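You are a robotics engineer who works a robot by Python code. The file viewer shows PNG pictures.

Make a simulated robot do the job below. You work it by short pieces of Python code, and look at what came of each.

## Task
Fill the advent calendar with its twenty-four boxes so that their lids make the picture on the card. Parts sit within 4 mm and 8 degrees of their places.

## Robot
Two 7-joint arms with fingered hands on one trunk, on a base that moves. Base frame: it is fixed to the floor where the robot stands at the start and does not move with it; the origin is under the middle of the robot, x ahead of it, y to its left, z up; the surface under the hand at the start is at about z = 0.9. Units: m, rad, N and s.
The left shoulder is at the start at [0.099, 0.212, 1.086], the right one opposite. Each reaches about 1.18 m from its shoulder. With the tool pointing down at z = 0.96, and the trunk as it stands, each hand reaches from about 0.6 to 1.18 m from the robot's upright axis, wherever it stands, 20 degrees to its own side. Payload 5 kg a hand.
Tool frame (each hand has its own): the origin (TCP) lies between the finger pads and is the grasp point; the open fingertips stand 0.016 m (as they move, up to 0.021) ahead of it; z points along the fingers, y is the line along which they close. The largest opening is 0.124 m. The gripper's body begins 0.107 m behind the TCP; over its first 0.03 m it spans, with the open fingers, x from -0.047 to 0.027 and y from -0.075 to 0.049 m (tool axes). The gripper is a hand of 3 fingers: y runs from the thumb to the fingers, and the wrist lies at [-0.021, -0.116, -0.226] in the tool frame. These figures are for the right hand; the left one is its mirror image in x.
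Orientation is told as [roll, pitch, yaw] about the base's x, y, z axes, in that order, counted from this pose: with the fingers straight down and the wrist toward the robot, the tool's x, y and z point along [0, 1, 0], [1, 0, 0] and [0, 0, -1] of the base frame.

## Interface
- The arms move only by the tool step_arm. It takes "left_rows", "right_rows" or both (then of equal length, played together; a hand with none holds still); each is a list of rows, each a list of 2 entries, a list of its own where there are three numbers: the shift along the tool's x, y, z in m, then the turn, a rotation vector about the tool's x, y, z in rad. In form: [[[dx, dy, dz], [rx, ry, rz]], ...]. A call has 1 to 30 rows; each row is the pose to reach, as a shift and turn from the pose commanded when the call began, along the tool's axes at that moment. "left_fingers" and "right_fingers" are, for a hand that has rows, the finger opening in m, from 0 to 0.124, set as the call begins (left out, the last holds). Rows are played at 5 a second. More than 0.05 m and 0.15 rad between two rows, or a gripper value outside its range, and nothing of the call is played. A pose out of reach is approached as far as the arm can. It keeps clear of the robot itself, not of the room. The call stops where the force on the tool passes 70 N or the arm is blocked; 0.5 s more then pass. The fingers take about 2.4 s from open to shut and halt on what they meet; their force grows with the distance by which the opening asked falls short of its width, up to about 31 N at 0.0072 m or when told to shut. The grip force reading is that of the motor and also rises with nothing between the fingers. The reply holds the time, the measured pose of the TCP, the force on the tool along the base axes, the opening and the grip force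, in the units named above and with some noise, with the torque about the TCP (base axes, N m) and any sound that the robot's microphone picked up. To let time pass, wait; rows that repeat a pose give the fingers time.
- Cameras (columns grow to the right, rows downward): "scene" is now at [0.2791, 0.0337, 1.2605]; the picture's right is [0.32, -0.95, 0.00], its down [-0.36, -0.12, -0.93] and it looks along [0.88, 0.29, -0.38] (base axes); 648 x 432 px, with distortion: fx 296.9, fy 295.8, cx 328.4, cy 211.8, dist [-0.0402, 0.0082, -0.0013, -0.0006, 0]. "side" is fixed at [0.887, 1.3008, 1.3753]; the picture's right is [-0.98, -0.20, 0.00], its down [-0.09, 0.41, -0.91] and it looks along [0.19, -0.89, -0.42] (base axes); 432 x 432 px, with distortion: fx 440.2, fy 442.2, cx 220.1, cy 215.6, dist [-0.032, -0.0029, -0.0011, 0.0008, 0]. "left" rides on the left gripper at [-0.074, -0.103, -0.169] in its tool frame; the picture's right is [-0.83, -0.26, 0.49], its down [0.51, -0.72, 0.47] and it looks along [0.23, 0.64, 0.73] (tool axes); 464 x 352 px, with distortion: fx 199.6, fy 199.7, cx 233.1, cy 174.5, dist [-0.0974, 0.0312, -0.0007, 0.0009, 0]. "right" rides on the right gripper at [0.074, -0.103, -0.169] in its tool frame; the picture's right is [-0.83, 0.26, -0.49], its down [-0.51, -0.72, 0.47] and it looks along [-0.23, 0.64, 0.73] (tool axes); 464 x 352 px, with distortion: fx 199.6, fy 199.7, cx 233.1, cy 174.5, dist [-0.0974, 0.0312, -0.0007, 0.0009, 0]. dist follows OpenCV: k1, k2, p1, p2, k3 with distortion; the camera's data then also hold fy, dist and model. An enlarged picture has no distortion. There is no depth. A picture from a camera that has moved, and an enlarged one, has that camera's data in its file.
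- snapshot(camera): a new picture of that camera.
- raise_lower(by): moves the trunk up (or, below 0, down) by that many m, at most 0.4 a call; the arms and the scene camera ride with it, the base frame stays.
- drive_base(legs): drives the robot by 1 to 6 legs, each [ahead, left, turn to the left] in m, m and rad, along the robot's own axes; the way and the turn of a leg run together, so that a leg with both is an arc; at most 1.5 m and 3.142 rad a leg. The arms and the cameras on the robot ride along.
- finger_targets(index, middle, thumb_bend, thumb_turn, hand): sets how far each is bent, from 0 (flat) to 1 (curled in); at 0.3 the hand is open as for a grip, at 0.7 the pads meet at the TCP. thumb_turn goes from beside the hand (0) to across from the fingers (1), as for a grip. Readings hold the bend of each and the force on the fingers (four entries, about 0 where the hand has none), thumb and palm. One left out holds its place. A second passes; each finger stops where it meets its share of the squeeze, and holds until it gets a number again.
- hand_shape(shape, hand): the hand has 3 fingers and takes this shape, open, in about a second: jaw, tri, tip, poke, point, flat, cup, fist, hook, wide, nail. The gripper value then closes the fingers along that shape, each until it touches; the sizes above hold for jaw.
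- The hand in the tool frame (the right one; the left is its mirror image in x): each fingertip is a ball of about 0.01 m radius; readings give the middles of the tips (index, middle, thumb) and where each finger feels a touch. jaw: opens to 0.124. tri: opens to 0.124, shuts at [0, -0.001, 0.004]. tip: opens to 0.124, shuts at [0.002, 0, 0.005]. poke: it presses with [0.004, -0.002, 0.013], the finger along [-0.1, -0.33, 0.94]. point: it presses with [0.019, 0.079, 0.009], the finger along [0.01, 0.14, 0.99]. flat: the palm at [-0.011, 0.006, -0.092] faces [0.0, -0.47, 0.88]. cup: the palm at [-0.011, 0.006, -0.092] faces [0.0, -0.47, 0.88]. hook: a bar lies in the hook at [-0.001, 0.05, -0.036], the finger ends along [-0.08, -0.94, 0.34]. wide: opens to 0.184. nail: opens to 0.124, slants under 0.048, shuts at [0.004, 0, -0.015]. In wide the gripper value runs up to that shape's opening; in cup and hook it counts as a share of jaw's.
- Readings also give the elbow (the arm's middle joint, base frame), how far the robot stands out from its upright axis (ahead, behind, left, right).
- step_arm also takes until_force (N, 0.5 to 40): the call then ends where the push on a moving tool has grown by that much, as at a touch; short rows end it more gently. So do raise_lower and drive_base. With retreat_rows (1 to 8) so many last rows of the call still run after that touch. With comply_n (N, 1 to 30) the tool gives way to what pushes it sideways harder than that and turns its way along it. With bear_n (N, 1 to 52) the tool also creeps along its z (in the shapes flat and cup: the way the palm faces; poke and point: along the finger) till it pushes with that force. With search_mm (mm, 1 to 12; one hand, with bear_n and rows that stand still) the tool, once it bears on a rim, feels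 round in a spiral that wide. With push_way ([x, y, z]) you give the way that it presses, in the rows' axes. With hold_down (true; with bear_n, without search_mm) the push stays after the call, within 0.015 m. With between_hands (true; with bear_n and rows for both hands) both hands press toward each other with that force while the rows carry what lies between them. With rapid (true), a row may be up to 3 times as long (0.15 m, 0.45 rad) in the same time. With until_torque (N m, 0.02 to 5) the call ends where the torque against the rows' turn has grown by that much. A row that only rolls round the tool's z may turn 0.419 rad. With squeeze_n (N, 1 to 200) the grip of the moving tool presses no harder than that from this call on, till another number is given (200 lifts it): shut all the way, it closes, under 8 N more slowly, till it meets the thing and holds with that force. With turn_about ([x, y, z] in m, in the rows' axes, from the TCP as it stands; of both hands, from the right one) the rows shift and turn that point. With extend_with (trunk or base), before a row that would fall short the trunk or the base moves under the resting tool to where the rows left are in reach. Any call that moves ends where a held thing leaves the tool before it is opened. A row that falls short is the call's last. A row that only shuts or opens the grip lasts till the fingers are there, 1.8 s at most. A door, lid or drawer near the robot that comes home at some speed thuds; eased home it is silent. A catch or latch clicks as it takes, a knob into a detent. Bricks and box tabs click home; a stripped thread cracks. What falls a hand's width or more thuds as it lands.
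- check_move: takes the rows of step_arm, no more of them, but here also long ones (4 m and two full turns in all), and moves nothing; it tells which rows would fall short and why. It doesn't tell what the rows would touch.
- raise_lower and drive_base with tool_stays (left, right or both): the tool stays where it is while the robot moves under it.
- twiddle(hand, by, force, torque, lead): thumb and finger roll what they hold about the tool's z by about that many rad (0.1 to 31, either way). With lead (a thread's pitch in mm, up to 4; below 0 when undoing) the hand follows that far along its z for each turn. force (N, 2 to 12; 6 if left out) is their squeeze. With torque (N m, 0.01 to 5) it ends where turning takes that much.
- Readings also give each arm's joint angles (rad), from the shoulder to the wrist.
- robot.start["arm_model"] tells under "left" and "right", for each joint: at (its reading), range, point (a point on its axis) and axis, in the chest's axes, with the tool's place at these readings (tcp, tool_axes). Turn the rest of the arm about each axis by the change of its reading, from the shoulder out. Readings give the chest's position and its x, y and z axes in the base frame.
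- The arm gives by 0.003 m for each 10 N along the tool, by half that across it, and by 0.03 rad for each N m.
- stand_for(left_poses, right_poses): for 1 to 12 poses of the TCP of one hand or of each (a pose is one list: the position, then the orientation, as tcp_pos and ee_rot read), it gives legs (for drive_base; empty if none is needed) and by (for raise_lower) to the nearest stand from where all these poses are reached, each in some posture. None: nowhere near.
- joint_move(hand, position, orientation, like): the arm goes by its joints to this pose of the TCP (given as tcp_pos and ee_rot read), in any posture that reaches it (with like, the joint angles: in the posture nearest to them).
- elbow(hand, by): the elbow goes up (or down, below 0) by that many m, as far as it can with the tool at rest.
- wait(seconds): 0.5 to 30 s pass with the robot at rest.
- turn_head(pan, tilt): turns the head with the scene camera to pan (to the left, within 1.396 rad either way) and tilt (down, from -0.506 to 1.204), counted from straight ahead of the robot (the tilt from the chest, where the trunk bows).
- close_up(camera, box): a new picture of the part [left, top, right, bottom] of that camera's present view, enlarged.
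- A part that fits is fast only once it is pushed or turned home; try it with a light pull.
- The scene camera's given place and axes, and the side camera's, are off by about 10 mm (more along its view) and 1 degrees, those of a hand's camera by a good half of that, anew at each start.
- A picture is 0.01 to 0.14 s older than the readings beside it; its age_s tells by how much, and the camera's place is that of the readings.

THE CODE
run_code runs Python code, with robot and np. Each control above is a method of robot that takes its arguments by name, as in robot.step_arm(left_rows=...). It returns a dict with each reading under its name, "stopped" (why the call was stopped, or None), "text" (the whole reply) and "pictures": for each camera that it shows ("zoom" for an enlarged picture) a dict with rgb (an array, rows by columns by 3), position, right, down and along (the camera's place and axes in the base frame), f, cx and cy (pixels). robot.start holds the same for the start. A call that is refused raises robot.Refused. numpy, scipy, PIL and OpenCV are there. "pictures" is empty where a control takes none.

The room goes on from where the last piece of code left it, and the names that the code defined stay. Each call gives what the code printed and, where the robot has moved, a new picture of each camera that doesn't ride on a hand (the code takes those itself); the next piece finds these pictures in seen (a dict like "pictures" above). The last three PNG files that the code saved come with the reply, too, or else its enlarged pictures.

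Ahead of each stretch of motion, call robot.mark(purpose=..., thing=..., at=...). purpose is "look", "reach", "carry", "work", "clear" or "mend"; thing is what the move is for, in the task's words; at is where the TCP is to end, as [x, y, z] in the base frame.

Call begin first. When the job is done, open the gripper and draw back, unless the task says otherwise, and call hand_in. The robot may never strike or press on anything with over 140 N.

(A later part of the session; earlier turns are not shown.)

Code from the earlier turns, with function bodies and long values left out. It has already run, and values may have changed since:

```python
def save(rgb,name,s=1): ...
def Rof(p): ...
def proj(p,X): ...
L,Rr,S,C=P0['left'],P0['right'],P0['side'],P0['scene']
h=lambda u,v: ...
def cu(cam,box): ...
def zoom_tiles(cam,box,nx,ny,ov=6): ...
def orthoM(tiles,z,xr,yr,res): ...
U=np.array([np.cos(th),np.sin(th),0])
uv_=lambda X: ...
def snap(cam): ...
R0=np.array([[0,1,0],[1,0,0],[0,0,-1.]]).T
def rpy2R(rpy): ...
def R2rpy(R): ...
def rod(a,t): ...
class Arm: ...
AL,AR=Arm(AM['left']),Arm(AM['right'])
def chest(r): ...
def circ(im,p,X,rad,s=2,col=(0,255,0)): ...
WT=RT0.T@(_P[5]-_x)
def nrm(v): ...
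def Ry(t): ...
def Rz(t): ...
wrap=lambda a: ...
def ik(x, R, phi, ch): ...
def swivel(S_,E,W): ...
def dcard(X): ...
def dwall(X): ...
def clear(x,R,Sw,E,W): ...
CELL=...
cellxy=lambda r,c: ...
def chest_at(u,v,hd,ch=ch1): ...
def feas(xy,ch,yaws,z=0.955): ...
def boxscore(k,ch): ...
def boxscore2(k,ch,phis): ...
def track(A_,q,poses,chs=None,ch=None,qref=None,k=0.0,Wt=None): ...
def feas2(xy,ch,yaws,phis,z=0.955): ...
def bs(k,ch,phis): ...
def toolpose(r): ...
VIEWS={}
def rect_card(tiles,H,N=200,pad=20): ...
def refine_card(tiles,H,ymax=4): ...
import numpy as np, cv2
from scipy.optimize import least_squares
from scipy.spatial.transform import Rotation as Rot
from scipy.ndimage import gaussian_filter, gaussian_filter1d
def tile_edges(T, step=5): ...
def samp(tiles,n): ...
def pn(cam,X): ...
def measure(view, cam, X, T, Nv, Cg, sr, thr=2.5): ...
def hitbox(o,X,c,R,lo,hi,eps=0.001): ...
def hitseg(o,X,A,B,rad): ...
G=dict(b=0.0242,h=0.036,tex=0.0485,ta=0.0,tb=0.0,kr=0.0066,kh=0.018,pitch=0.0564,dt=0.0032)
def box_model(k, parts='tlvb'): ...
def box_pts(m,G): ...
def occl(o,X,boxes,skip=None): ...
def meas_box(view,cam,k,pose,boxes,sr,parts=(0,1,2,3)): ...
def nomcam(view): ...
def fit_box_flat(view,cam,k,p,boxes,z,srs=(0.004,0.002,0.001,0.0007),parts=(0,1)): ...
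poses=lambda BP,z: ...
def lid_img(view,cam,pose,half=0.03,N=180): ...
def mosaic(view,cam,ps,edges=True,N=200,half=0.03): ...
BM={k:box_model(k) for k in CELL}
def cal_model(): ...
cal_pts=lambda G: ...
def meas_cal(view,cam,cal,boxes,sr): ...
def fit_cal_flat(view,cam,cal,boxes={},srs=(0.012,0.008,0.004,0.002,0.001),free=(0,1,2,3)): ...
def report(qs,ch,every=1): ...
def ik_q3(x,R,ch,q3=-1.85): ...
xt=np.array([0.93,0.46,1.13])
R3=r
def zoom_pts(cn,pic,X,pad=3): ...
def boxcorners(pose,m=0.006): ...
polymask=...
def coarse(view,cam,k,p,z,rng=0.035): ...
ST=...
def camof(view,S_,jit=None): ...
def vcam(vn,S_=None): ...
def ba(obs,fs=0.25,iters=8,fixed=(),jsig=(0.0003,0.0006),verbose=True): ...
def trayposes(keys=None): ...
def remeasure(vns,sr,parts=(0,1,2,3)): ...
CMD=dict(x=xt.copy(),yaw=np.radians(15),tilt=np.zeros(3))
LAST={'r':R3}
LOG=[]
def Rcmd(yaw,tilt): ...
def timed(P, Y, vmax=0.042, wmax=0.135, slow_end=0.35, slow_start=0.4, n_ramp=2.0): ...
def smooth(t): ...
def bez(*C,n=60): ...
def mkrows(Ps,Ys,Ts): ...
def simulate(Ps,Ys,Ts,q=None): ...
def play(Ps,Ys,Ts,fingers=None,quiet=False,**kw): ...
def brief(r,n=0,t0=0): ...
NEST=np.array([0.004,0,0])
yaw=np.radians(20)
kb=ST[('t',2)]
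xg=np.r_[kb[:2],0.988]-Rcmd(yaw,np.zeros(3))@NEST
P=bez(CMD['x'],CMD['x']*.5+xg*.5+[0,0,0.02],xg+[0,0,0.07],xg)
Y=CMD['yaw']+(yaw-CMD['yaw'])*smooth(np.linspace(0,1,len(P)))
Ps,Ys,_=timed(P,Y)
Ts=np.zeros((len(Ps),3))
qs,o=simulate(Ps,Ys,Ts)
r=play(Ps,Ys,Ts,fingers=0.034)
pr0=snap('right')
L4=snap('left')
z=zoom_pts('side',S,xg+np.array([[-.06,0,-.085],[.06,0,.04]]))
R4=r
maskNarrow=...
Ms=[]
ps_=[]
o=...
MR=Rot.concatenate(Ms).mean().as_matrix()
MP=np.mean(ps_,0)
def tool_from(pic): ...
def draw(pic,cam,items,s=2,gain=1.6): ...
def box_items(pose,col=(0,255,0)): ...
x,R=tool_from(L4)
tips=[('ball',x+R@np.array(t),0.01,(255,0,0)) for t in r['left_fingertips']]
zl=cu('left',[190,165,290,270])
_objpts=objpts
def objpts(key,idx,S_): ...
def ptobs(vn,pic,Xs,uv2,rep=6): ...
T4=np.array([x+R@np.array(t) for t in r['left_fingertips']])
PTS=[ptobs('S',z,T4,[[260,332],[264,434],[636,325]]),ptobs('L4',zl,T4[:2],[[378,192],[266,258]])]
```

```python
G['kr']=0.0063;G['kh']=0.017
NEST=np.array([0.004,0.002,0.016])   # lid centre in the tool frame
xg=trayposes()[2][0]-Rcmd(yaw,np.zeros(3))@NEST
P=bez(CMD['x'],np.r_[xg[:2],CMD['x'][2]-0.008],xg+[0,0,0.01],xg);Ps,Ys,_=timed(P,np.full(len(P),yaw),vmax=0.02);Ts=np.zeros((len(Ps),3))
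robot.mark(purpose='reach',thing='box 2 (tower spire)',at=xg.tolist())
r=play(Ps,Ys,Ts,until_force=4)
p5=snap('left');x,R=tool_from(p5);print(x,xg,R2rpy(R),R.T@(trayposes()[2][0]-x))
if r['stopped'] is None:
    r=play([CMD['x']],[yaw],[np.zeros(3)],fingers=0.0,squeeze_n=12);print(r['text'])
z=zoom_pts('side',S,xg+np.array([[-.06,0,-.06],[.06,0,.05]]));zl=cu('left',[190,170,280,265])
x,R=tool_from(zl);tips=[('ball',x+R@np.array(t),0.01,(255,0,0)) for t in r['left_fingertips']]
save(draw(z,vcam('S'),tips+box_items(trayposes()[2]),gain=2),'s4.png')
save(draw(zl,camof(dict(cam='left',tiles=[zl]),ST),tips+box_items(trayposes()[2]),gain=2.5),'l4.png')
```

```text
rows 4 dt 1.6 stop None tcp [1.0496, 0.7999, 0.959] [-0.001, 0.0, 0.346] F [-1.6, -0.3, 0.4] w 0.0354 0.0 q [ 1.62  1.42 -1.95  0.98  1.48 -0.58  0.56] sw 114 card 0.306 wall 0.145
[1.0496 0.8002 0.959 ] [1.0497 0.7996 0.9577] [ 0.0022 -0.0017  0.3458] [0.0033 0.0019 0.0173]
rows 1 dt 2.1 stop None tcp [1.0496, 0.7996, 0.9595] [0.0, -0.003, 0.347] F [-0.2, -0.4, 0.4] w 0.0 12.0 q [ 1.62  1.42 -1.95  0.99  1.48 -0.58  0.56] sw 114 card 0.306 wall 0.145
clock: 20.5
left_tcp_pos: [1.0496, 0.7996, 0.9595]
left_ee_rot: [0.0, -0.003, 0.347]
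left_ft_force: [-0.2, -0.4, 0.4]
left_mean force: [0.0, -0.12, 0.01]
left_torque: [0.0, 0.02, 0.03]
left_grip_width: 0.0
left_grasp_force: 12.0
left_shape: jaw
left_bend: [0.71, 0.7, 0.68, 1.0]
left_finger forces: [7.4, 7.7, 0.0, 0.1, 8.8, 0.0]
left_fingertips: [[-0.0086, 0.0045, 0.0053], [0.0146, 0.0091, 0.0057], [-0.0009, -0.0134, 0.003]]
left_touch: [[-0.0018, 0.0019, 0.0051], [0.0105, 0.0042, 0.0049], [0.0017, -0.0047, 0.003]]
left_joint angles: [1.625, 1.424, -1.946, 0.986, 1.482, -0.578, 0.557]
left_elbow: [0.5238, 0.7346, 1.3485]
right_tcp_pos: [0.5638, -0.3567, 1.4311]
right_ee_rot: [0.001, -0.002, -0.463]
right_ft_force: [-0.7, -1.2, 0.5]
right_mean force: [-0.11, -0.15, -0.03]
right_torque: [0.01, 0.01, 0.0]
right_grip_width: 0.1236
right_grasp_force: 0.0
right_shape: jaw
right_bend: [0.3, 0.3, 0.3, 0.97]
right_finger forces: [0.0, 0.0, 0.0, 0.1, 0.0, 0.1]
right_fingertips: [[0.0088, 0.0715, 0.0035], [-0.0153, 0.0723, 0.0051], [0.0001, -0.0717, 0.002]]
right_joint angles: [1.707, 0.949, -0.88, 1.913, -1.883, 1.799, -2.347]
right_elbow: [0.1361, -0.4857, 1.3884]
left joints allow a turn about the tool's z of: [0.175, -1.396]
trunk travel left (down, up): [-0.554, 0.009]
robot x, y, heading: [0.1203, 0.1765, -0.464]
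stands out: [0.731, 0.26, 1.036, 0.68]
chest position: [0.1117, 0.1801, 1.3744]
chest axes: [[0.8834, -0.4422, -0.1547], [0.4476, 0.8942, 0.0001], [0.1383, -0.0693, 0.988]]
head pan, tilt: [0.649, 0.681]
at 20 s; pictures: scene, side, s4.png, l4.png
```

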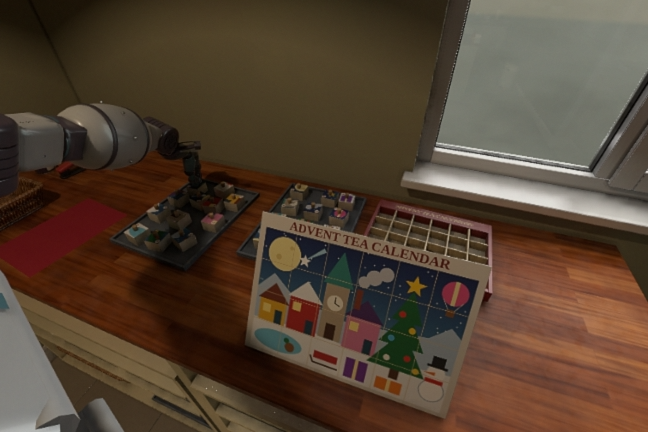

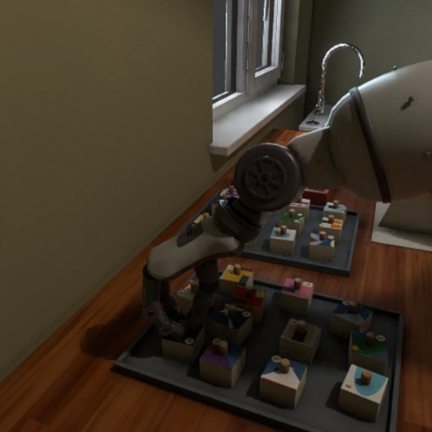

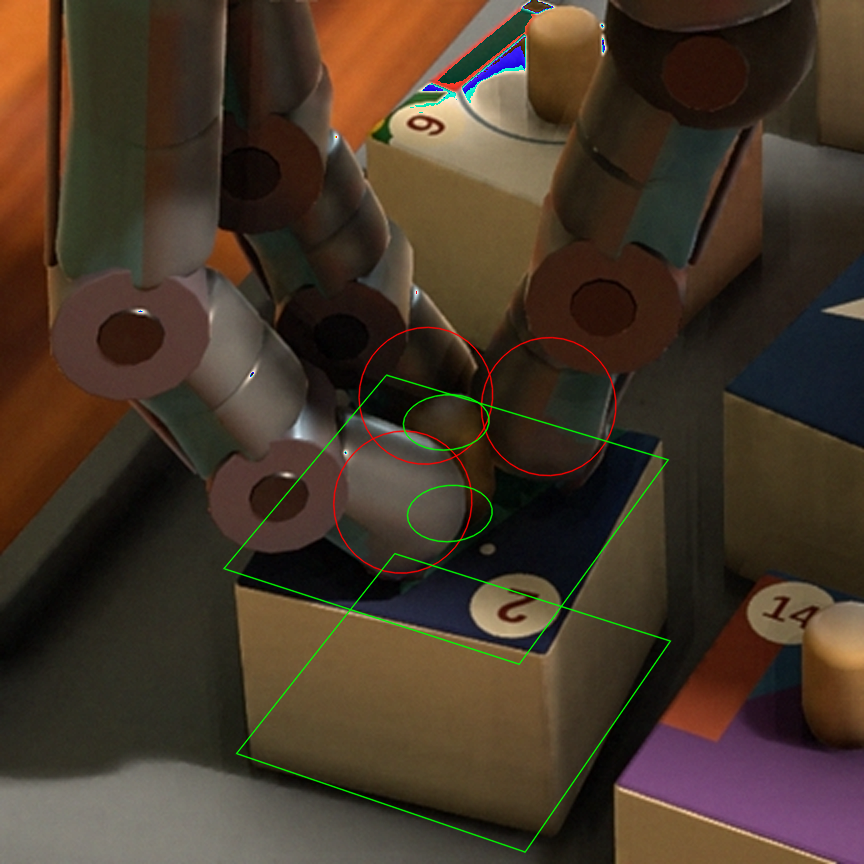

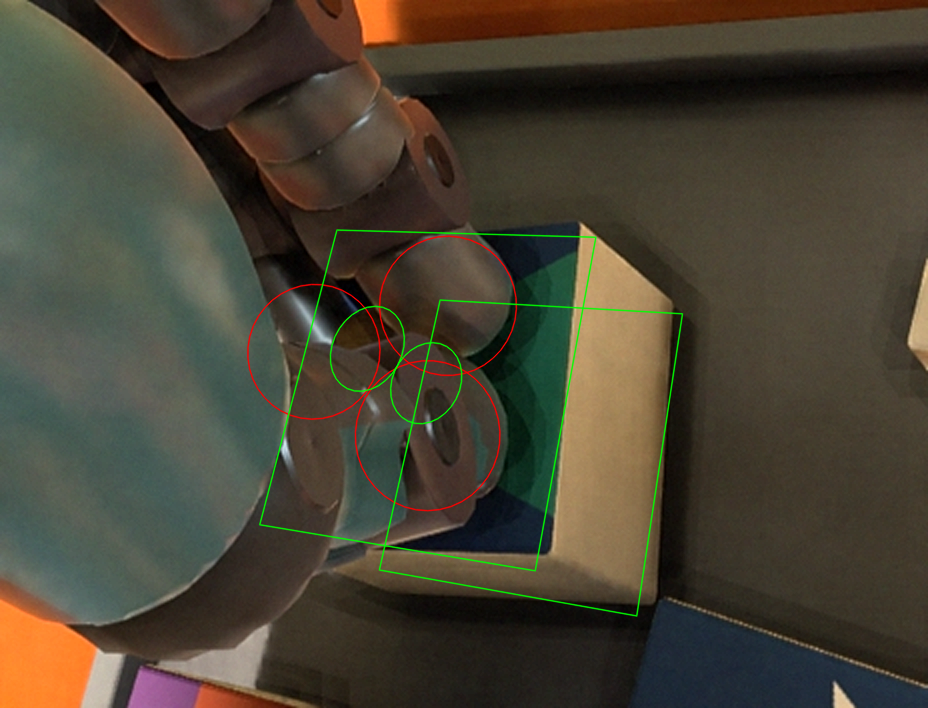

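```python
def zoom_poly(pic,poly2):
    uv=(np.array(poly2,float)+.5)/2-.5;P=np.c_[(uv[:,0]-pic['cx'])/pic['f'],(uv[:,1]-pic['cy'])/pic['f']].astype(np.float32)
    return lambda n:np.array([cv2.pointPolygonTest(P,(float(a),float(b)),False)>=0 for a,b in n],bool)
_mz=zoom_poly(zl,[(-300,-300),(300,-300),(372,0),(368,45),(435,90),(475,150),(480,222),(526,275),(522,328),(490,358),(518,408),(516,468),(484,510),(470,540),(340,582),(240,668),(100,672),(-300,500)])
_mb=polymask(L4,[np.array([[0,290],[180,255],[300,218],[360,228],[420,290],[410,500],[385,545],[245,465],[130,570],[0,680]])/2])
maskShut=lambda n:_mz(n)|_mb(n)
def hand_occ(x,R,tips):
    t=np.array(tips);segs=[]
    for i in (0,1):
        a=t[i];b=a+[0,0.017,-0.008];c=b+[0,0.018,-0.026];d=c+[0,0,-0.045];segs+=[(a,b,0.0125),(b,c,0.0135),(c,d,0.015)]
    a=t[2];b=a+[0,-0.008,-0.02];c=b+[0.0,-0.017,-0.035];d=c+[0,-0.015,-0.05];segs+=[(a,b,0.0135),(b,c,0.015),(c,d,0.022)]
    segs+=[(np.array([0.005,0.03,-0.08]),np.array([0.015,-0.06,-0.15]),0.04),(np.array([0.015,-0.06,-0.15]),WT,0.055)]
    def f(o,X):
        m=np.zeros(len(X),bool)
        for a,b,rad in segs: m|=hitseg(o,X,x+R@a,x+R@b,rad)
        return m
    return f
def fit6(views,k,pose,boxes,srs=(0.004,0.003,0.002,0.001,0.0007),prior=None):
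    c,R=pose[0].copy(),pose[1].copy();c0,R0_=c.copy(),R.copy()
    for sr in srs:
        ms=[]
        for v,cam,wt in views:
            i,um,n=meas_box(v,cam,k,(c,R),boxes,sr)
            if len(i): ms.append((cam,box_pts(BM[k],G)[i],um,n,np.linalg.norm(cam[0]-c)*1e3*wt))
        if not ms: return None,0,9,None
        def res(p):
            Rn=Rot.from_rotvec(p[3:]).as_matrix()@R
            rr=[((pn(cam,Xl@Rn.T+c+p[:3])-um)*n).sum(1)*D for cam,Xl,um,n,D in ms]
            dr=Rot.from_matrix(Rn@R0_.T).as_rotvec();pw=sr/0.001*0.15
            return np.concatenate(rr+[(c+p[:3]-c0)/0.002*pw,dr[:2]/0.05*pw])
        s=least_squares(res,np.zeros(6),loss='cauchy',f_scale=max(0.15,sr*200),x_scale=[1e-3]*3+[.03]*3)
        c=c+s.x[:3];R=Rot.from_rotvec(s.x[3:]).as_matrix()@R
    f=s.fun[:-5];sd=np.sqrt(np.diag(np.linalg.inv(s.jac.T@s.jac+1e-6*np.eye(6))))*0.15*2
    return (c,R),int((abs(f)<0.25).sum()),float(np.median(abs(f))),sd*[1e3,1e3,1e3,57.3,57.3,57.3]
def pdesc(pose):
    e=Rot.from_matrix(pose[1]).as_euler('xyz',degrees=True);return 'c %s tilt %.1f %.1f yaw %.1f'%(np.round(pose[0],4),*np.degrees([pose[1][0,2],pose[1][1,2]]),e[2])
TRAY=set(CELL);PLACED={}
def others(k): return {**trayposes([j for j in TRAY if j!=k]),**PLACED}
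vl=dict(cam='left',tiles=[zl],mask=maskShut);vs=dict(cam='side',tiles=[z],extra=hand_occ(x,R,r['left_fingertips']))
cl,cs=camof(vl,ST),vcam('S');p0=trayposes()[2];print(pdesc(p0))
for nm,vv in (('left',[(vl,cl,1)]),('side',[(vs,cs,1)]),('both',[(vl,cl,1),(vs,cs,1)])):
    ps,n,e,sd=fit6(vv,2,p0,others(2));print(nm,pdesc(ps),n,round(e,3),sd.round(2),R.T@(ps[0]-x))
def draw(pic,cam,items,s=2,gain=1.6,_d=draw): return _d(pic,cam,items,s,float(gain))
save(draw(z,cs,box_items(ps),gain=2),'s4.png');save(draw(zl,cl,box_items(ps),gain=2.5),'l4.png')
```

```text
c [1.0502 0.804  0.9417] tilt 0.0 0.0 yaw 78.1
left c [1.0496 0.8036 0.9429] tilt 0.7 1.1 yaw 84.1 73 0.026 [0.17 0.24 0.52 0.21 0.22 0.18] [0.0034 0.0012 0.0165]
side c [1.05   0.8033 0.942 ] tilt 0.7 1.8 yaw 84.0 87 0.051 [0.36 1.13 1.12 0.26 0.18 0.2 ] [0.003  0.0015 0.0174]
both c [1.0498 0.8039 0.9425] tilt 0.8 1.4 yaw 83.9 156 0.103 [0.06 0.08 0.13 0.25 0.16 0.17] [0.0036 0.0015 0.0169]
at 20 s; pictures: s4.png, l4.png
```

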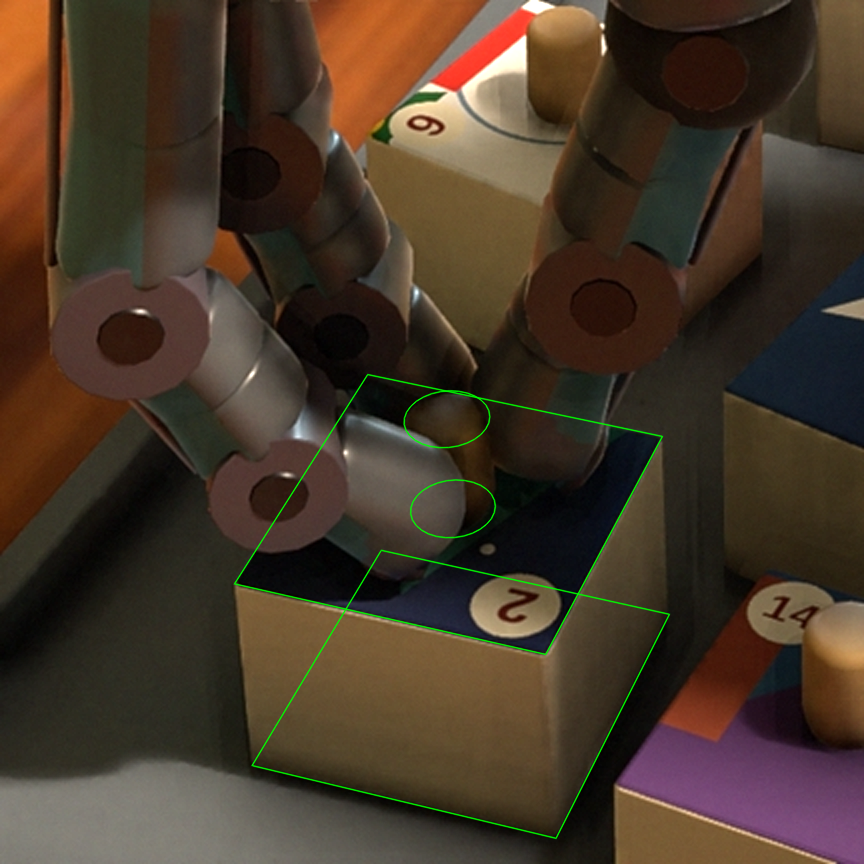

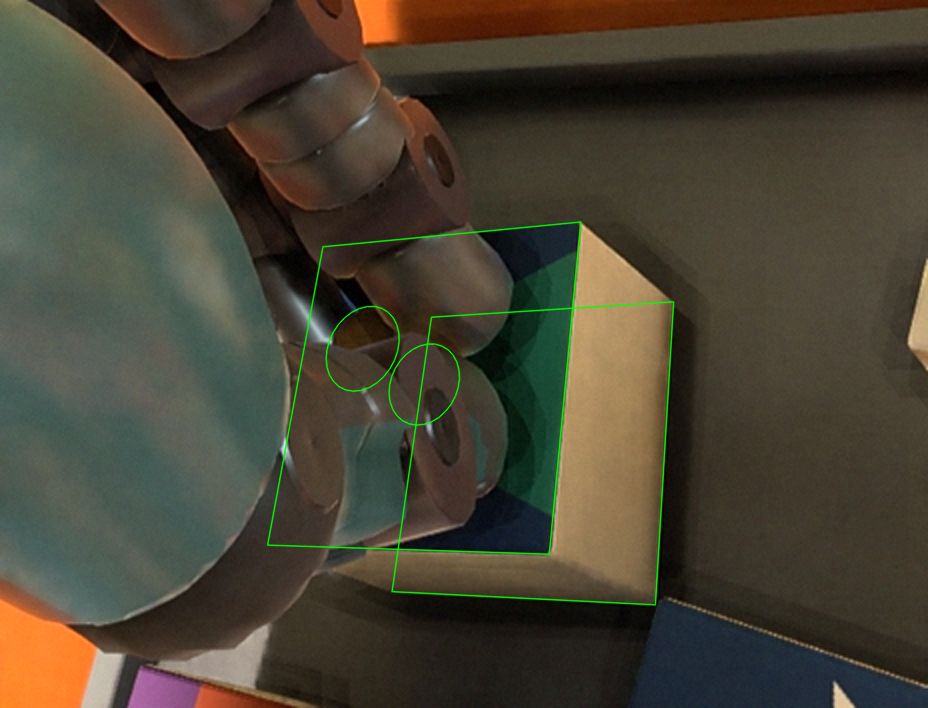

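```python
def cellpose(k,z):
    c=ST['cal'];r_,c_=CELL[k];R=Rz(c[3]);return np.r_[c[:2]+(R@np.array([1.5-r_,2.5-c_,0])*G['pitch'])[:2],z],R
def split(Rh,yaw_near):
    M=Rh@R0.T;y=np.arctan2(M[1,0]-M[0,1],M[0,0]+M[1,1]);y=yaw_near+wrap(y-yaw_near);return y,Rot.from_matrix(Rz(-y)@M).as_rotvec()
def cmd_for(pose_now,pose_want,yaw_near):
    D=pose_want[1]@pose_now[1].T;x=D@(CMD['x']-pose_now[0])+pose_want[0];y,t=split(D@Rcmd(CMD['yaw'],CMD['tilt']),yaw_near);return x,y,t
def transfer(A,ya,ta,B,yb,tb,za,zs,zb,bow=0.0,rc=0.05,skew=1.0,**kw):
    A,B=np.array(A),np.array(B);d=B[:2]-A[:2];Ld=np.linalg.norm(d);rc=min(rc,Ld/2.2);za=max(za,A[2]);zb=max(zb,B[2])
    s=np.r_[rc*np.linspace(0,1,40)**2,np.linspace(rc,Ld-rc,120)[1:-1],Ld-rc*np.linspace(1,0,40)**2]/Ld
    zz=np.r_[zs-(zs-za)*np.linspace(1,0,40)**2,np.full(118,zs),zs-(zs-zb)*np.linspace(0,1,40)**2]
    xy=A[:2]+d*s[:,None]-U[:2]*bow*np.sin(np.pi*s)[:,None]
    M=np.c_[xy,zz];l=np.r_[0,np.cumsum(np.linalg.norm(np.diff(M,axis=0),axis=1))];l/=l[-1]
    w=np.minimum(1,np.minimum(l+.003,1.003-l)/0.08)*(1+(skew-1)*(0.5-l)*2).clip(0.05,None);f=np.r_[0,np.cumsum(0.5*(w[1:]+w[:-1])*np.diff(l))];f/=f[-1]
    P=np.r_[np.linspace(A,M[0],20)[:-1],M,np.linspace(M[-1],B,20)[1:]];F=np.r_[np.zeros(19),f,np.ones(19)]
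    P[:,2]+=np.linspace(0,1e-9,len(P));Ps,Ys,_=timed(P,ya+(yb-ya)*F,**kw)
    u=(Ys-ya)/(yb-ya) if abs(yb-ya)>0.05 else np.clip(np.linalg.norm(Ps[:,:2]-A[:2],axis=1)/Ld,0,1)
    return Ps,Ys,np.array(ta)+(np.array(tb)-np.array(ta))*u[:,None]
def plan(B,yb,tb,za,zs,zb,A=None,q=None,verbose=True,**kw):
    A=A or (CMD['x'],CMD['yaw'],CMD['tilt']);best=None
    for bow,skew,dz in [(0,1,0),(0.03,1,0),(-0.03,1,0),(0,1.7,0),(0,0.3,0),(0,1,0.03),(0.03,1.7,0),(0.03,0.3,0),(-0.03,1.7,0.02),(-0.03,0.3,0.02),(0.06,1,0.03)]:
        pth=transfer(*A,B,yb,tb,za,zs+dz,zb,bow=bow,skew=skew,**kw);qs,o=simulate(*pth,q=q);m=o.min(0)
        sc=min(m[0],m[1]+0.015,m[2]*0.3,(qs[:,3].min()-0.3)*0.2);end=min(o[-1,0],o[-1,1]+0.015,o[-1,2]*0.3,(qs[-1,3]-0.3)*0.2,o[0,0],o[0,1]+0.015,o[0,2]*.3)
        if best is None or sc>best[0]+0.004: best=(sc,pth,qs,o,(bow,skew,dz))
        if best[0]>min(0.05,end-0.004): break
    if verbose: print('plan',best[4],'rows',len(best[1][0]),'score %.3f'%best[0],'min card/wall/joint',best[3].min(0)[:3].round(3),'end q',best[2][-1].round(2),'sw %.0f'%best[3][-1,3])
    return best
HELD=dict(k=2,pose=ps);TRAY.discard(2)
ZH=0.9485+G['h']
B,yb,tb=cmd_for(ps,cellpose(2,ZH),np.radians(-72));print(B,np.degrees(yb),tb)
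pl=plan(B,yb,tb,1.002,1.04,1.0,vmax=0.045,wmax=0.14)
print(robot.check_move(left_rows=mkrows(*pl[1]))['text'][:300])
x,R=tool_from(zl);HELD['inhand']=(R.T@(ps[0]-x),R.T@ps[1])
robot.mark(purpose='carry',thing='box 2 (tower spire)',at=B.tolist())
r=play(*pl[1]);print(r['left_fingertips'],r.get('left_touch'),r['left_finger forces'])
L5=snap('left');save(L5['rgb'],'l5.png',2)
```

```text
[1.0023 0.016  0.9989] -75.78202746662721 [ 0.0185 -0.0223  0.    ]
plan (0, 1, 0) rows 23 score 0.082 min card/wall/joint [0.083 0.067 0.629] end q [ 1.6   0.73 -1.69  1.15  1.93 -0.75 -0.62] sw 97
every row is in reach
left fingertips at the last pose, as now bent (base frame): [[0.996, 0.009, 0.994], [1.019, 0.011, 0.994], [0.998, 0.028, 0.996]]
rows 23 dt 5.1 stop None tcp [1.0034, 0.0173, 0.999] [0.022, -0.028, -1.321] F [0.0, -0.7, -0.3] w 0.0001 11.8 q [ 1.62  0.73 -1.71  1.16  1.94 -0.74 -0.62] sw 98 card 0.087 wall 0.066
[[-0.0086, 0.0045, 0.0053], [0.015, 0.0078, 0.0052], [0.0002, -0.0131, 0.0036]] [[-0.002, 0.0019, 0.0052], [0.0095, 0.0043, 0.0047], [0.0018, -0.0044, 0.0031]] [6.1, 8.9, 0.0, 0.0, 10.8, 0.0]
at 26 s; pictures: scene, side, l5.png
```

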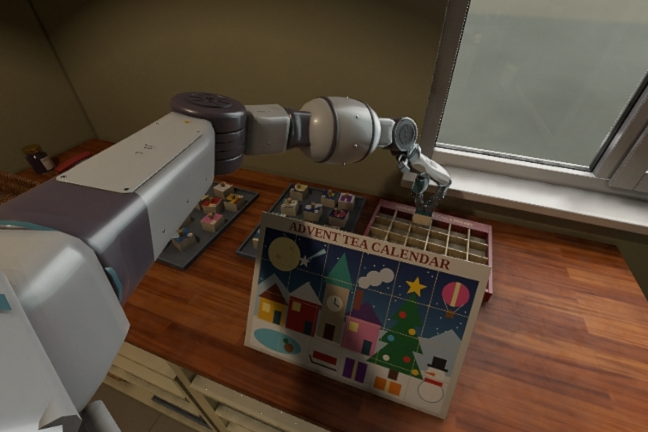

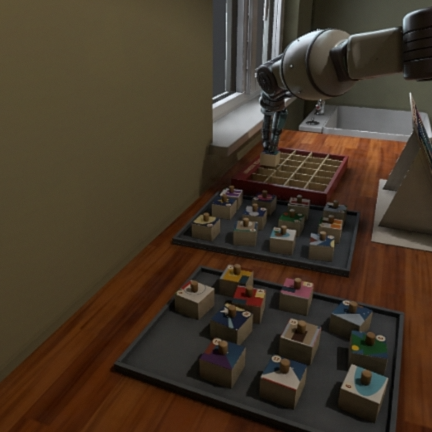

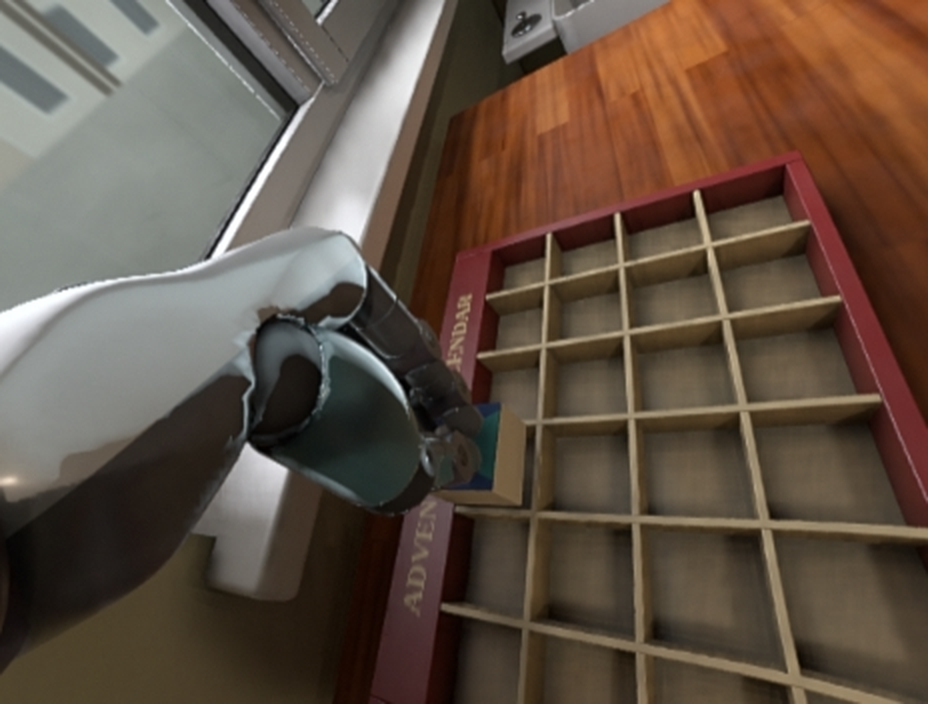

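```python
R5=r;x,R=tool_from(L5);pb=(x+R@HELD['inhand'][0],R@HELD['inhand'][1])
zl=cu('left',[190,170,280,265])
VIEWS['L5']=dict(cam='left',r=R5,tiles=[zl]+zoom_tiles('left',[220,80,464,352],3,4,3),mask=maskShut,tray=list(TRAY),others={2:pb})
for sr in (0.003,0.0015,0.001):
    obs=remeasure(['S','L2','L3','L4','L5','C4'],sr);ba(obs+PTS,fs=10,iters=8,verbose=sr<0.0012,jsig=(0.0002,0.0004))
z=zoom_pts('side',S,boxcorners(pb,0.04));zc=zoom_pts('scene',seen['scene'],boxcorners(pb,0.04))
vl=dict(cam='left',tiles=[zl],mask=maskShut);vs=dict(cam='side',tiles=[z],extra=hand_occ(x,R,r['left_fingertips']));vc=dict(cam='scene',tiles=[zc],extra=vs['extra'])
cl,cs,cc_=vcam('L5'),vcam('S'),camof(vc,ST);print('pred',pdesc(pb));print('want',pdesc(cellpose(2,ZH)))
for nm,vv in (('left',[(vl,cl,1)]),('side',[(vs,cs,1)]),('scene',[(vc,cc_,1)]),('both',[(vl,cl,1),(vs,cs,0.5)])):
    ps,n,e,sd=fit6(vv,2,pb,others(2));print(nm,pdesc(ps),n,round(e,3),sd.round(2),R.T@(ps[0]-x))
def cal_items(cal=None,zf=None):
    c=ST['cal'] if cal is None else cal;Rq=Rz(c[3]);o=[];hw=(G['pitch']-G['dt'])/2
    for r_ in range(4):
        for c_ in range(6):
            sq=np.array([[1,1,0],[1,-1,0],[-1,-1,0],[-1,1,0],[1,1,0]])*hw+np.array([1.5-r_,2.5-c_,0])*G['pitch']
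            o.append(('line',sq@Rq.T+c[:3],(255,0,255)))
            if zf: o.append(('line',sq@Rq.T+np.r_[c[:2],zf],(0,255,255)))
    return o
zw=cu('left',[215,170,330,280])
save(draw(z,cs,box_items(ps)+cal_items(),gain=1.5),'s4.png');save(draw(zw,cl,box_items(ps)+cal_items(zf=0.9063),gain=1.3),'l4.png');save(draw(zc,cc_,box_items(ps)+cal_items(),gain=1.5),'c4.png')
```

```text
side [-0.0027 -0.0041  0.0035  0.0066  0.0014  0.0067] +- [0.0005 0.0005 0.0005 0.0003 0.0005 0.0004]
G [ 0.0243  0.0354  0.0561 -0.0002 -0.0002  0.0562  0.0036] +- [0.     0.0001 0.     0.     0.     0.     0.    ]
zl [0.9419] +- [0.0004]
cal [ 0.9179  0.0049  0.9374 -0.2075] +- [0.0003 0.0002 0.0005 0.0006]
left [ 0.0027 -0.003  -0.0009  0.0039 -0.0067  0.0013] +- [0.0003 0.0003 0.0004 0.0005 0.0005 0.0005]
scene [ 0.0104 -0.0043  0.0186 -0.0028  0.0015  0.0094] +- [0.0008 0.0007 0.0005 0.0008 0.0009 0.0005]
S 3780 med 0.17 [0. 0. 0. 0. 0. 0.]
L2 1369 med 0.20 [ 0.21 -0.1  -0.1  -0.01 -0.21  0.62]
L3 2356 med 0.26 [-0.24 -0.31  0.2  -0.63  0.32 -0.53]
L4 623 med 0.34 [-0.21  0.11 -0.35  0.21  0.08 -0.01]
L5 412 med 0.37 [ 0.25  0.29  0.25  0.43 -0.2  -0.08]
C4 2958 med 0.21 [ 0. -0.  0. -0.  0.  0.]
pred c [1.0069 0.0144 0.9824] tilt -0.2 0.3 yaw -11.4
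want c [1.0061 0.015  0.9839] tilt 0.0 0.0 yaw -11.9
left c [1.0067 0.0156 0.982 ] tilt -0.6 -0.9 yaw -10.7 71 0.056 [0.35 0.26 0.76 0.22 0.24 0.2 ] [0.0037 0.0003 0.0173]
side c [1.0073 0.0139 0.981 ] tilt -0.3 -0.5 yaw -10.8 83 0.132 [0.27 3.1  1.02 0.29 0.23 0.27] [0.0039 0.002  0.0184]
scene c [1.0026 0.0162 0.9857] tilt -1.4 -0.6 yaw -10.9 38 0.041 [4.32 1.42 3.55 2.13 0.79 2.76] [-0.0001 -0.0013  0.0135]
both c [1.007  0.0154 0.9814] tilt -0.4 -0.9 yaw -10.7 166 0.084 [0.1  0.13 0.17 0.22 0.19 0.2 ] [0.0039 0.0005 0.0179]
at 26 s; pictures: s4.png, l4.png, c4.png
```

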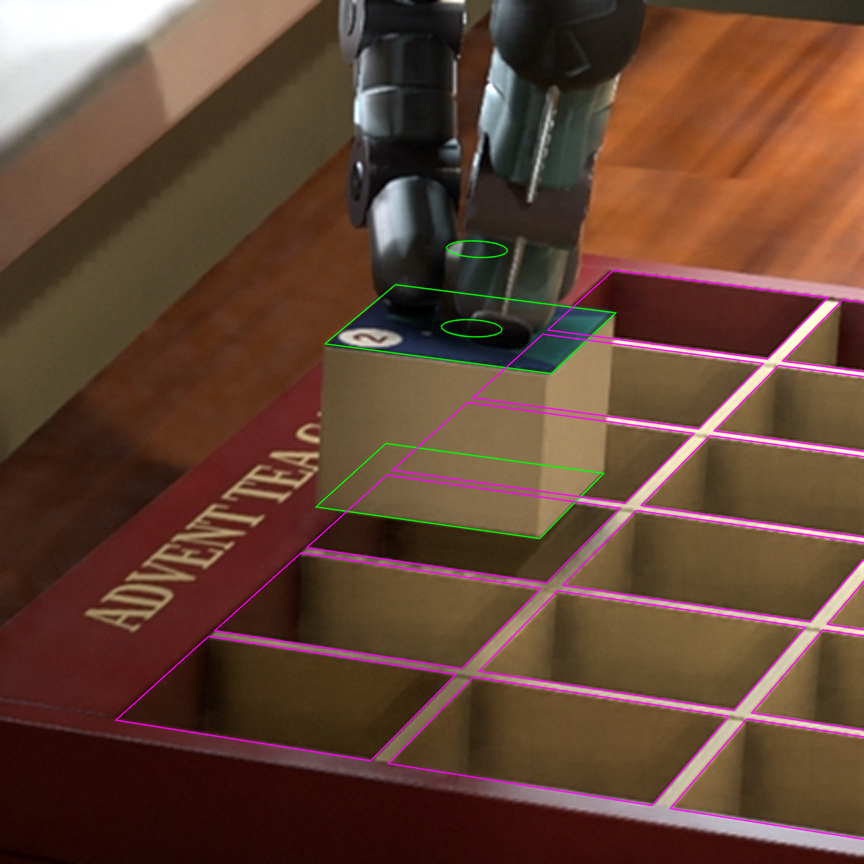

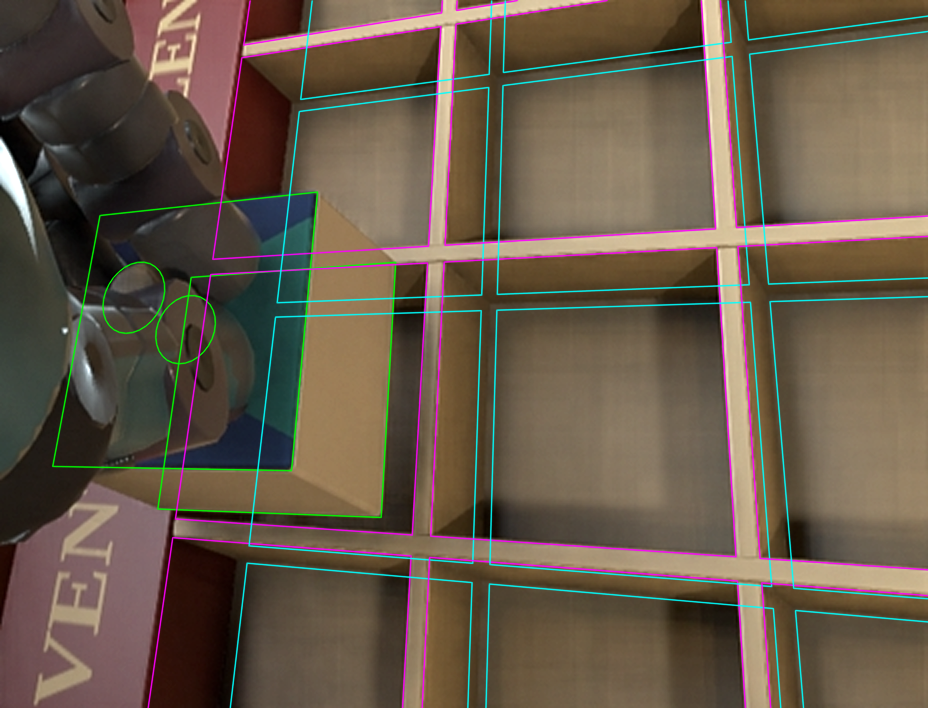

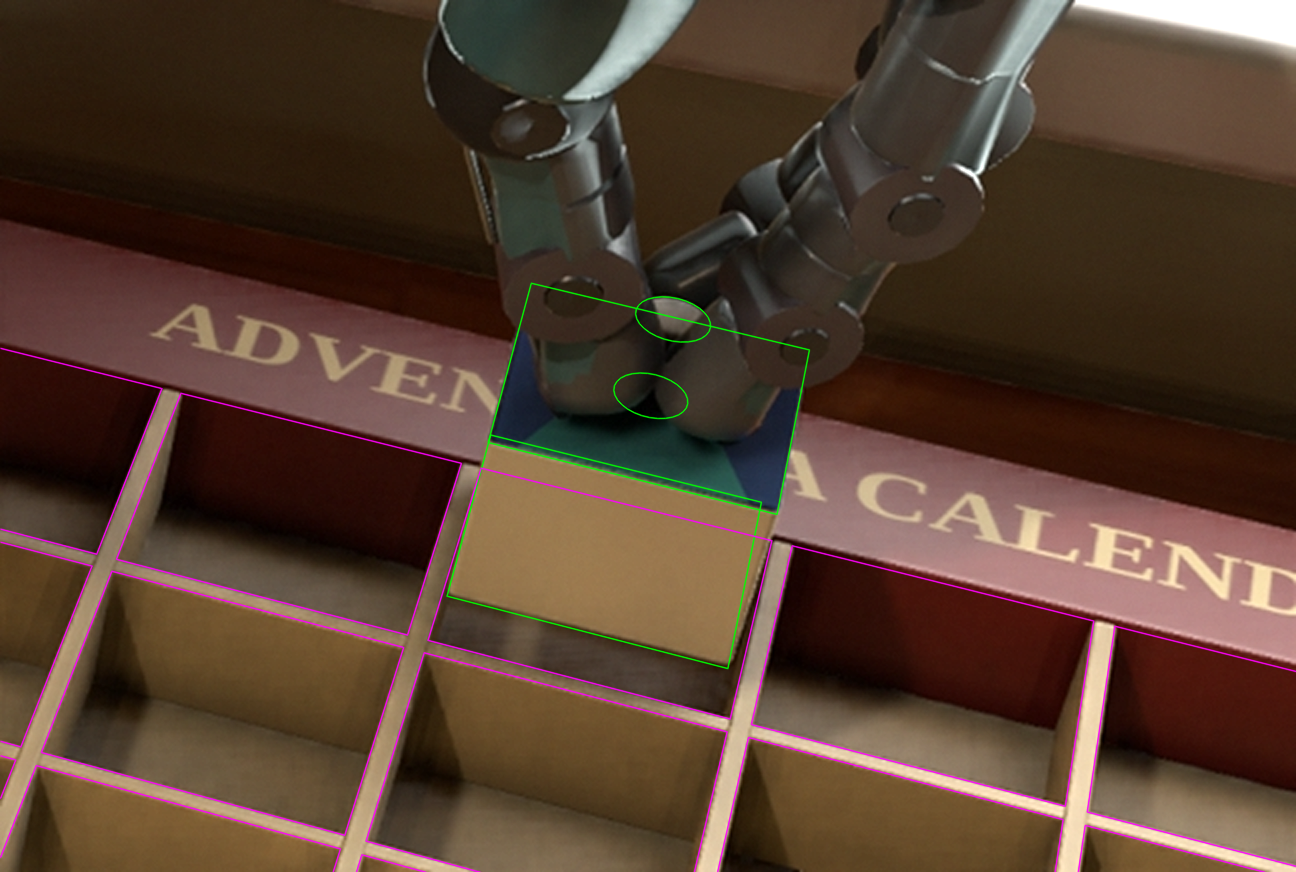

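```python
def lower_path(ps,k,zend,slow=(0.003,0.002,0.0012,0.0008)):
    x1,y1,t1_=cmd_for(ps,cellpose(k,zend),CMD['yaw']);dz=CMD['x'][2]-x1[2];rest=dz-sum(slow)-0.002
    n=max(1,int(np.ceil(rest/0.005)));st=np.cumsum([0.002]+[rest/n]*n+list(slow));f=np.clip(np.arange(1,len(st)+1)/1.5,0,1)
    Ps=np.c_[CMD['x'][:2]+(x1[:2]-CMD['x'][:2])*f[:,None],CMD['x'][2]-st]
    return Ps,CMD['yaw']+(y1-CMD['yaw'])*f,CMD['tilt']+(t1_-CMD['tilt'])*f[:,None]
pth=lower_path(ps,2,0.9412,slow=(0.003,0.002,0.001,0.001,0.001))
robot.mark(purpose='carry',thing='box 2 (tower spire)',at=pth[0][-1].tolist())
r=play(*pth,until_force=3);print(r['text'][:700],CMD)
zl=cu('left',[190,170,280,265]);x,R=tool_from(zl);vl=dict(cam='left',tiles=[zl],mask=maskShut);cl=camof(vl,ST);print(x,R2rpy(R))
pb=cellpose(2,0.942);z=zoom_pts('side',S,boxcorners(pb,0.04));vs=dict(cam='side',tiles=[z],extra=hand_occ(x,R,r['left_fingertips']))
def below(cam):  # hides what lies inside the cell
    return lambda o,X:X[:,2]<ST['cal'][2]+0.001
_e=vs['extra'];vs['extra']=lambda o,X:_e(o,X)|(X[:,2]<0.9385);vl['extra']=lambda o,X:X[:,2]<0.9385
ps,n,e,sd=fit6([(vl,cl,1),(vs,cs,.5)],2,pb,others(2));print(pdesc(ps),n,e,sd,R.T@(ps[0]-x))
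save(draw(z,cs,box_items(ps)[:1]+cal_items(),gain=1.5),'s4.png');save(draw(zl,cl,box_items(ps)[:1]+cal_items(),gain=1.3),'l4.png')
```

```text
rows 13 dt 2.9 stop stopped in row 12 (left hand): the force on the tool changed by as much as was asked; the commanded pose now lies on the row's line, as far along as the tool got tcp [1.0016, 0.0154, 0.9637] [0.008, -0.036, -1.342] F [0.0, 0.5, 0.9] w 0.0001 12.4 q [ 1.56  0.71 -1.69  1.11  1.99 -0.72 -0.71] sw 98 card 0.062 wall 0.058
clock: 28.5
left_tcp_pos: [1.0016, 0.0154, 0.9637]
left_ee_rot: [0.008, -0.036, -1.342]
left_ft_force: [0.0, 0.5, 0.9]
left_torque: [-0.01, -0.01, 0.0]
left_grip_width: 0.0001
left_grasp_force: 12.4
left_shape: jaw
left_bend: [0.71, 0.7, 0.68, 1.0]
left_finger forces: [4.5, 9.6, 0.0, 0.0, 11.2, 0.0]
left_fingertips: [[-0.0089, 0.0046, 0.0034], [0.015, 0.0078, 0.0052], [0.0002, -0.0131, 0.0036]]
left_touch: [[-0.0025, 0.002, 0.0035], [0.0097, 0.0048, 0.0048], [0.003, -0.0044, 0.0043]]
left_joint angles: [1.559, 0.71, -1.689, 1.112, 1.986, -0.724, -0.709]
left_elbow: [0.6909, 0.447, 1.2985]
right_tcp_pos: [0.5638, -0.3566, 1.4309]
right_ee_rot: [0.001, -0.002, -0.463]
right_ft_force: [0.2, 0.2 {'x': array([1.0023, 0.016 , 0.9989]), 'yaw': -1.322645893129422, 'tilt': array([ 0.0185, -0.0223,  0.    ])}
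[1.0012 0.0149 0.9621] [ 0.0091 -0.0379 -1.3409]
c [1.0064 0.0131 0.9421] tilt 1.6 2.0 yaw -13.1 55 0.11521924747749689 [0.2136 0.2372 0.2328 0.511  0.6056 0.437 ] [0.0045 0.0022 0.0201]
at 28 s; pictures: scene, side, s4.png, l4.png
```

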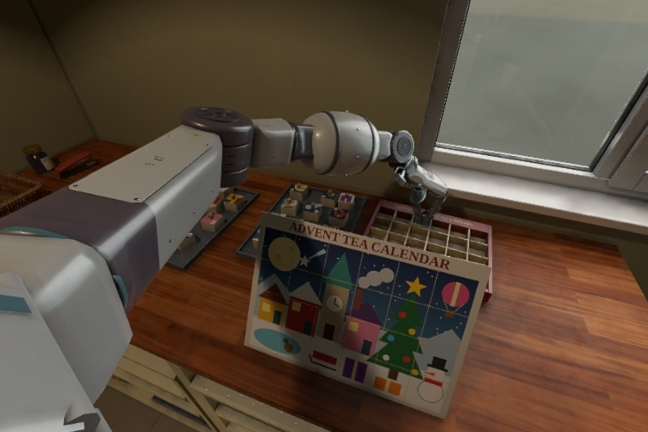

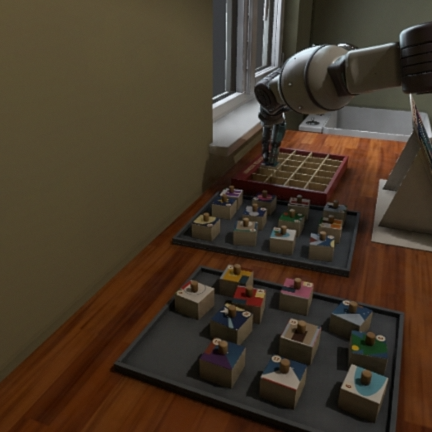

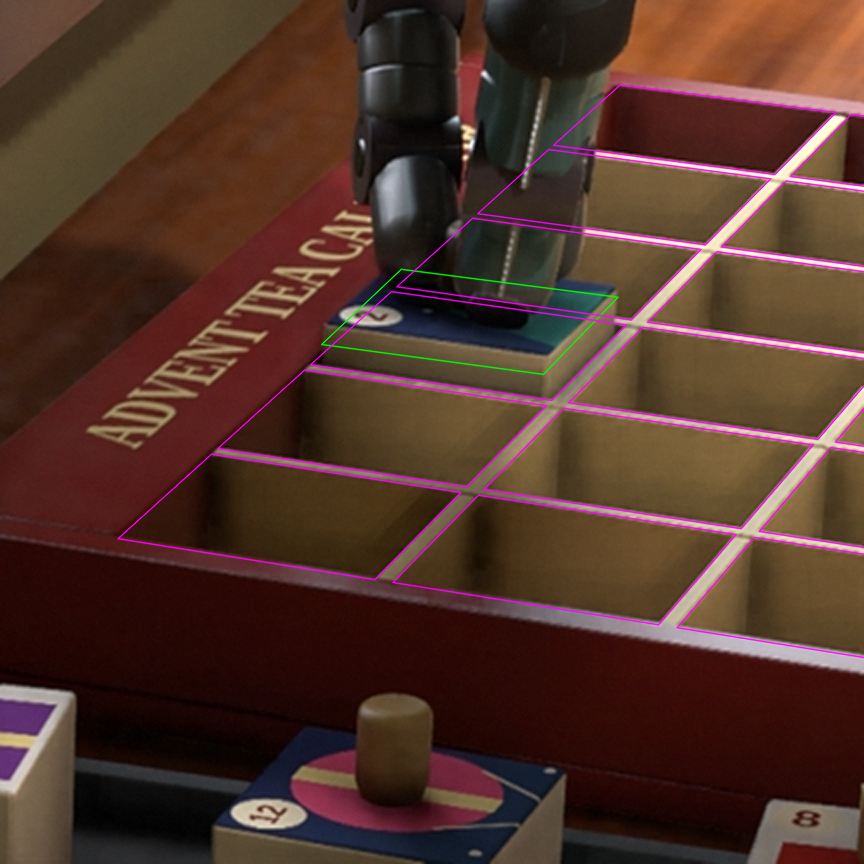

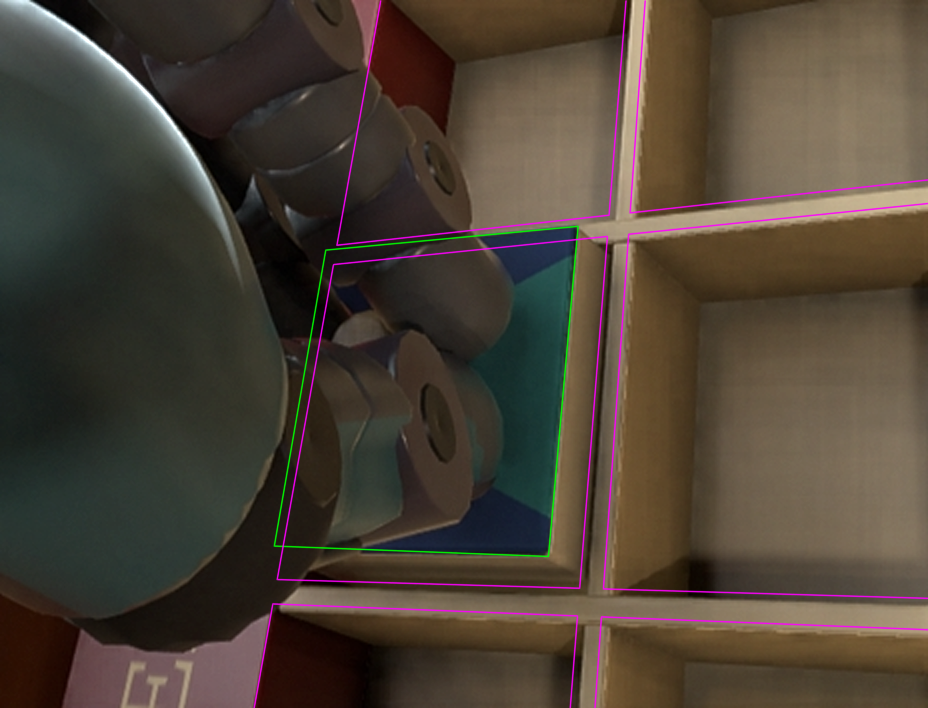

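```python
L6=snap('left');print(tool_from(L6)[0],x)
v6=dict(cam='left',r=r,tiles=[cu('left',[190,170,280,265])]+zoom_tiles('left',[220,80,464,352],2,3,3),mask=maskShut)
cl=camof(v6,ST);pb=cellpose(2,0.945)
print('cal',ST['cal'],fit_cal_flat(v6,cl,ST['cal'],{2:pb},srs=(0.002,0.001,0.0007)))
v6['extra']=lambda o,X:X[:,2]<0.9385
ps,n,e,sd=fit6([(v6,cl,1),(vs,cs,.5)],2,pb,others(2));print(pdesc(ps),n,e,sd,R.T@(ps[0]-x))
# floor height: profile down the visible walls
v=VIEWS['L5'];cam=vcam('L5');c=ST['cal'];Rq=Rz(c[3]);hw=(G['pitch']-G['dt'])/2;zz=np.arange(0.900,0.92,0.0001)
for (r_,c_,ax) in [(1,4,(0,-1)),(2,4,(0,-1)),(1,3,(0,-1)),(2,3,(0,-1)),(1,3,(1,0)),(1,2,(1,0)),(0,1,(1,0)),(0,4,(1,0)),(1,5,(0,-1))]:
    ax=np.array([*ax,0.]);t=np.cross([0,0,1],ax);X=np.array([1.5-r_,2.5-c_,0])*G['pitch']+ax*hw+t*np.linspace(-.012,.012,25)[:,None];X=X@Rq.T+np.r_[c[:2],0]
    pr=np.nanmean(samp(v['tiles'],pn(cam,X[None]+zz[:,None,None]*np.array([0,0,1.]))),1);g=np.linalg.norm(gaussian_filter1d(pr,3,axis=0,order=1),axis=1);print(r_,c_,ax,round(zz[np.nanargmax(g)],4))
save(draw(z,cs,box_items(ps)[:1]+cal_items(),gain=1.5),'s4.png');save(draw(v6['tiles'][0],cl,box_items(ps)[:1]+cal_items(),gain=1.3),'l4.png')
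```

```text
[1.0012 0.0149 0.9621] [1.0012 0.0149 0.9621]
cal [ 0.9179  0.0049  0.9374 -0.2075] (array([ 0.9174,  0.0059,  0.937 , -0.2059]), 392, np.float64(0.09601445479616502))
c [1.0049 0.0149 0.9465] tilt -1.2 0.4 yaw -11.9 62 0.09662957729911453 [0.15   0.1904 0.247  0.5474 0.4863 0.4141] [0.0035 0.0003 0.0156]
1 4 [ 0. -1.  0.] 0.9105
2 4 [ 0. -1.  0.] 0.9104
1 3 [ 0. -1.  0.] 0.9105
2 3 [ 0. -1.  0.] 0.9102
1 3 [1. 0. 0.] 0.9105
1 2 [1. 0. 0.] 0.9107
0 1 [1. 0. 0.] 0.9052
0 4 [1. 0. 0.] 0.9106
1 5 [ 0. -1.  0.] 0.9107
at 28 s; pictures: s4.png, l4.png
```

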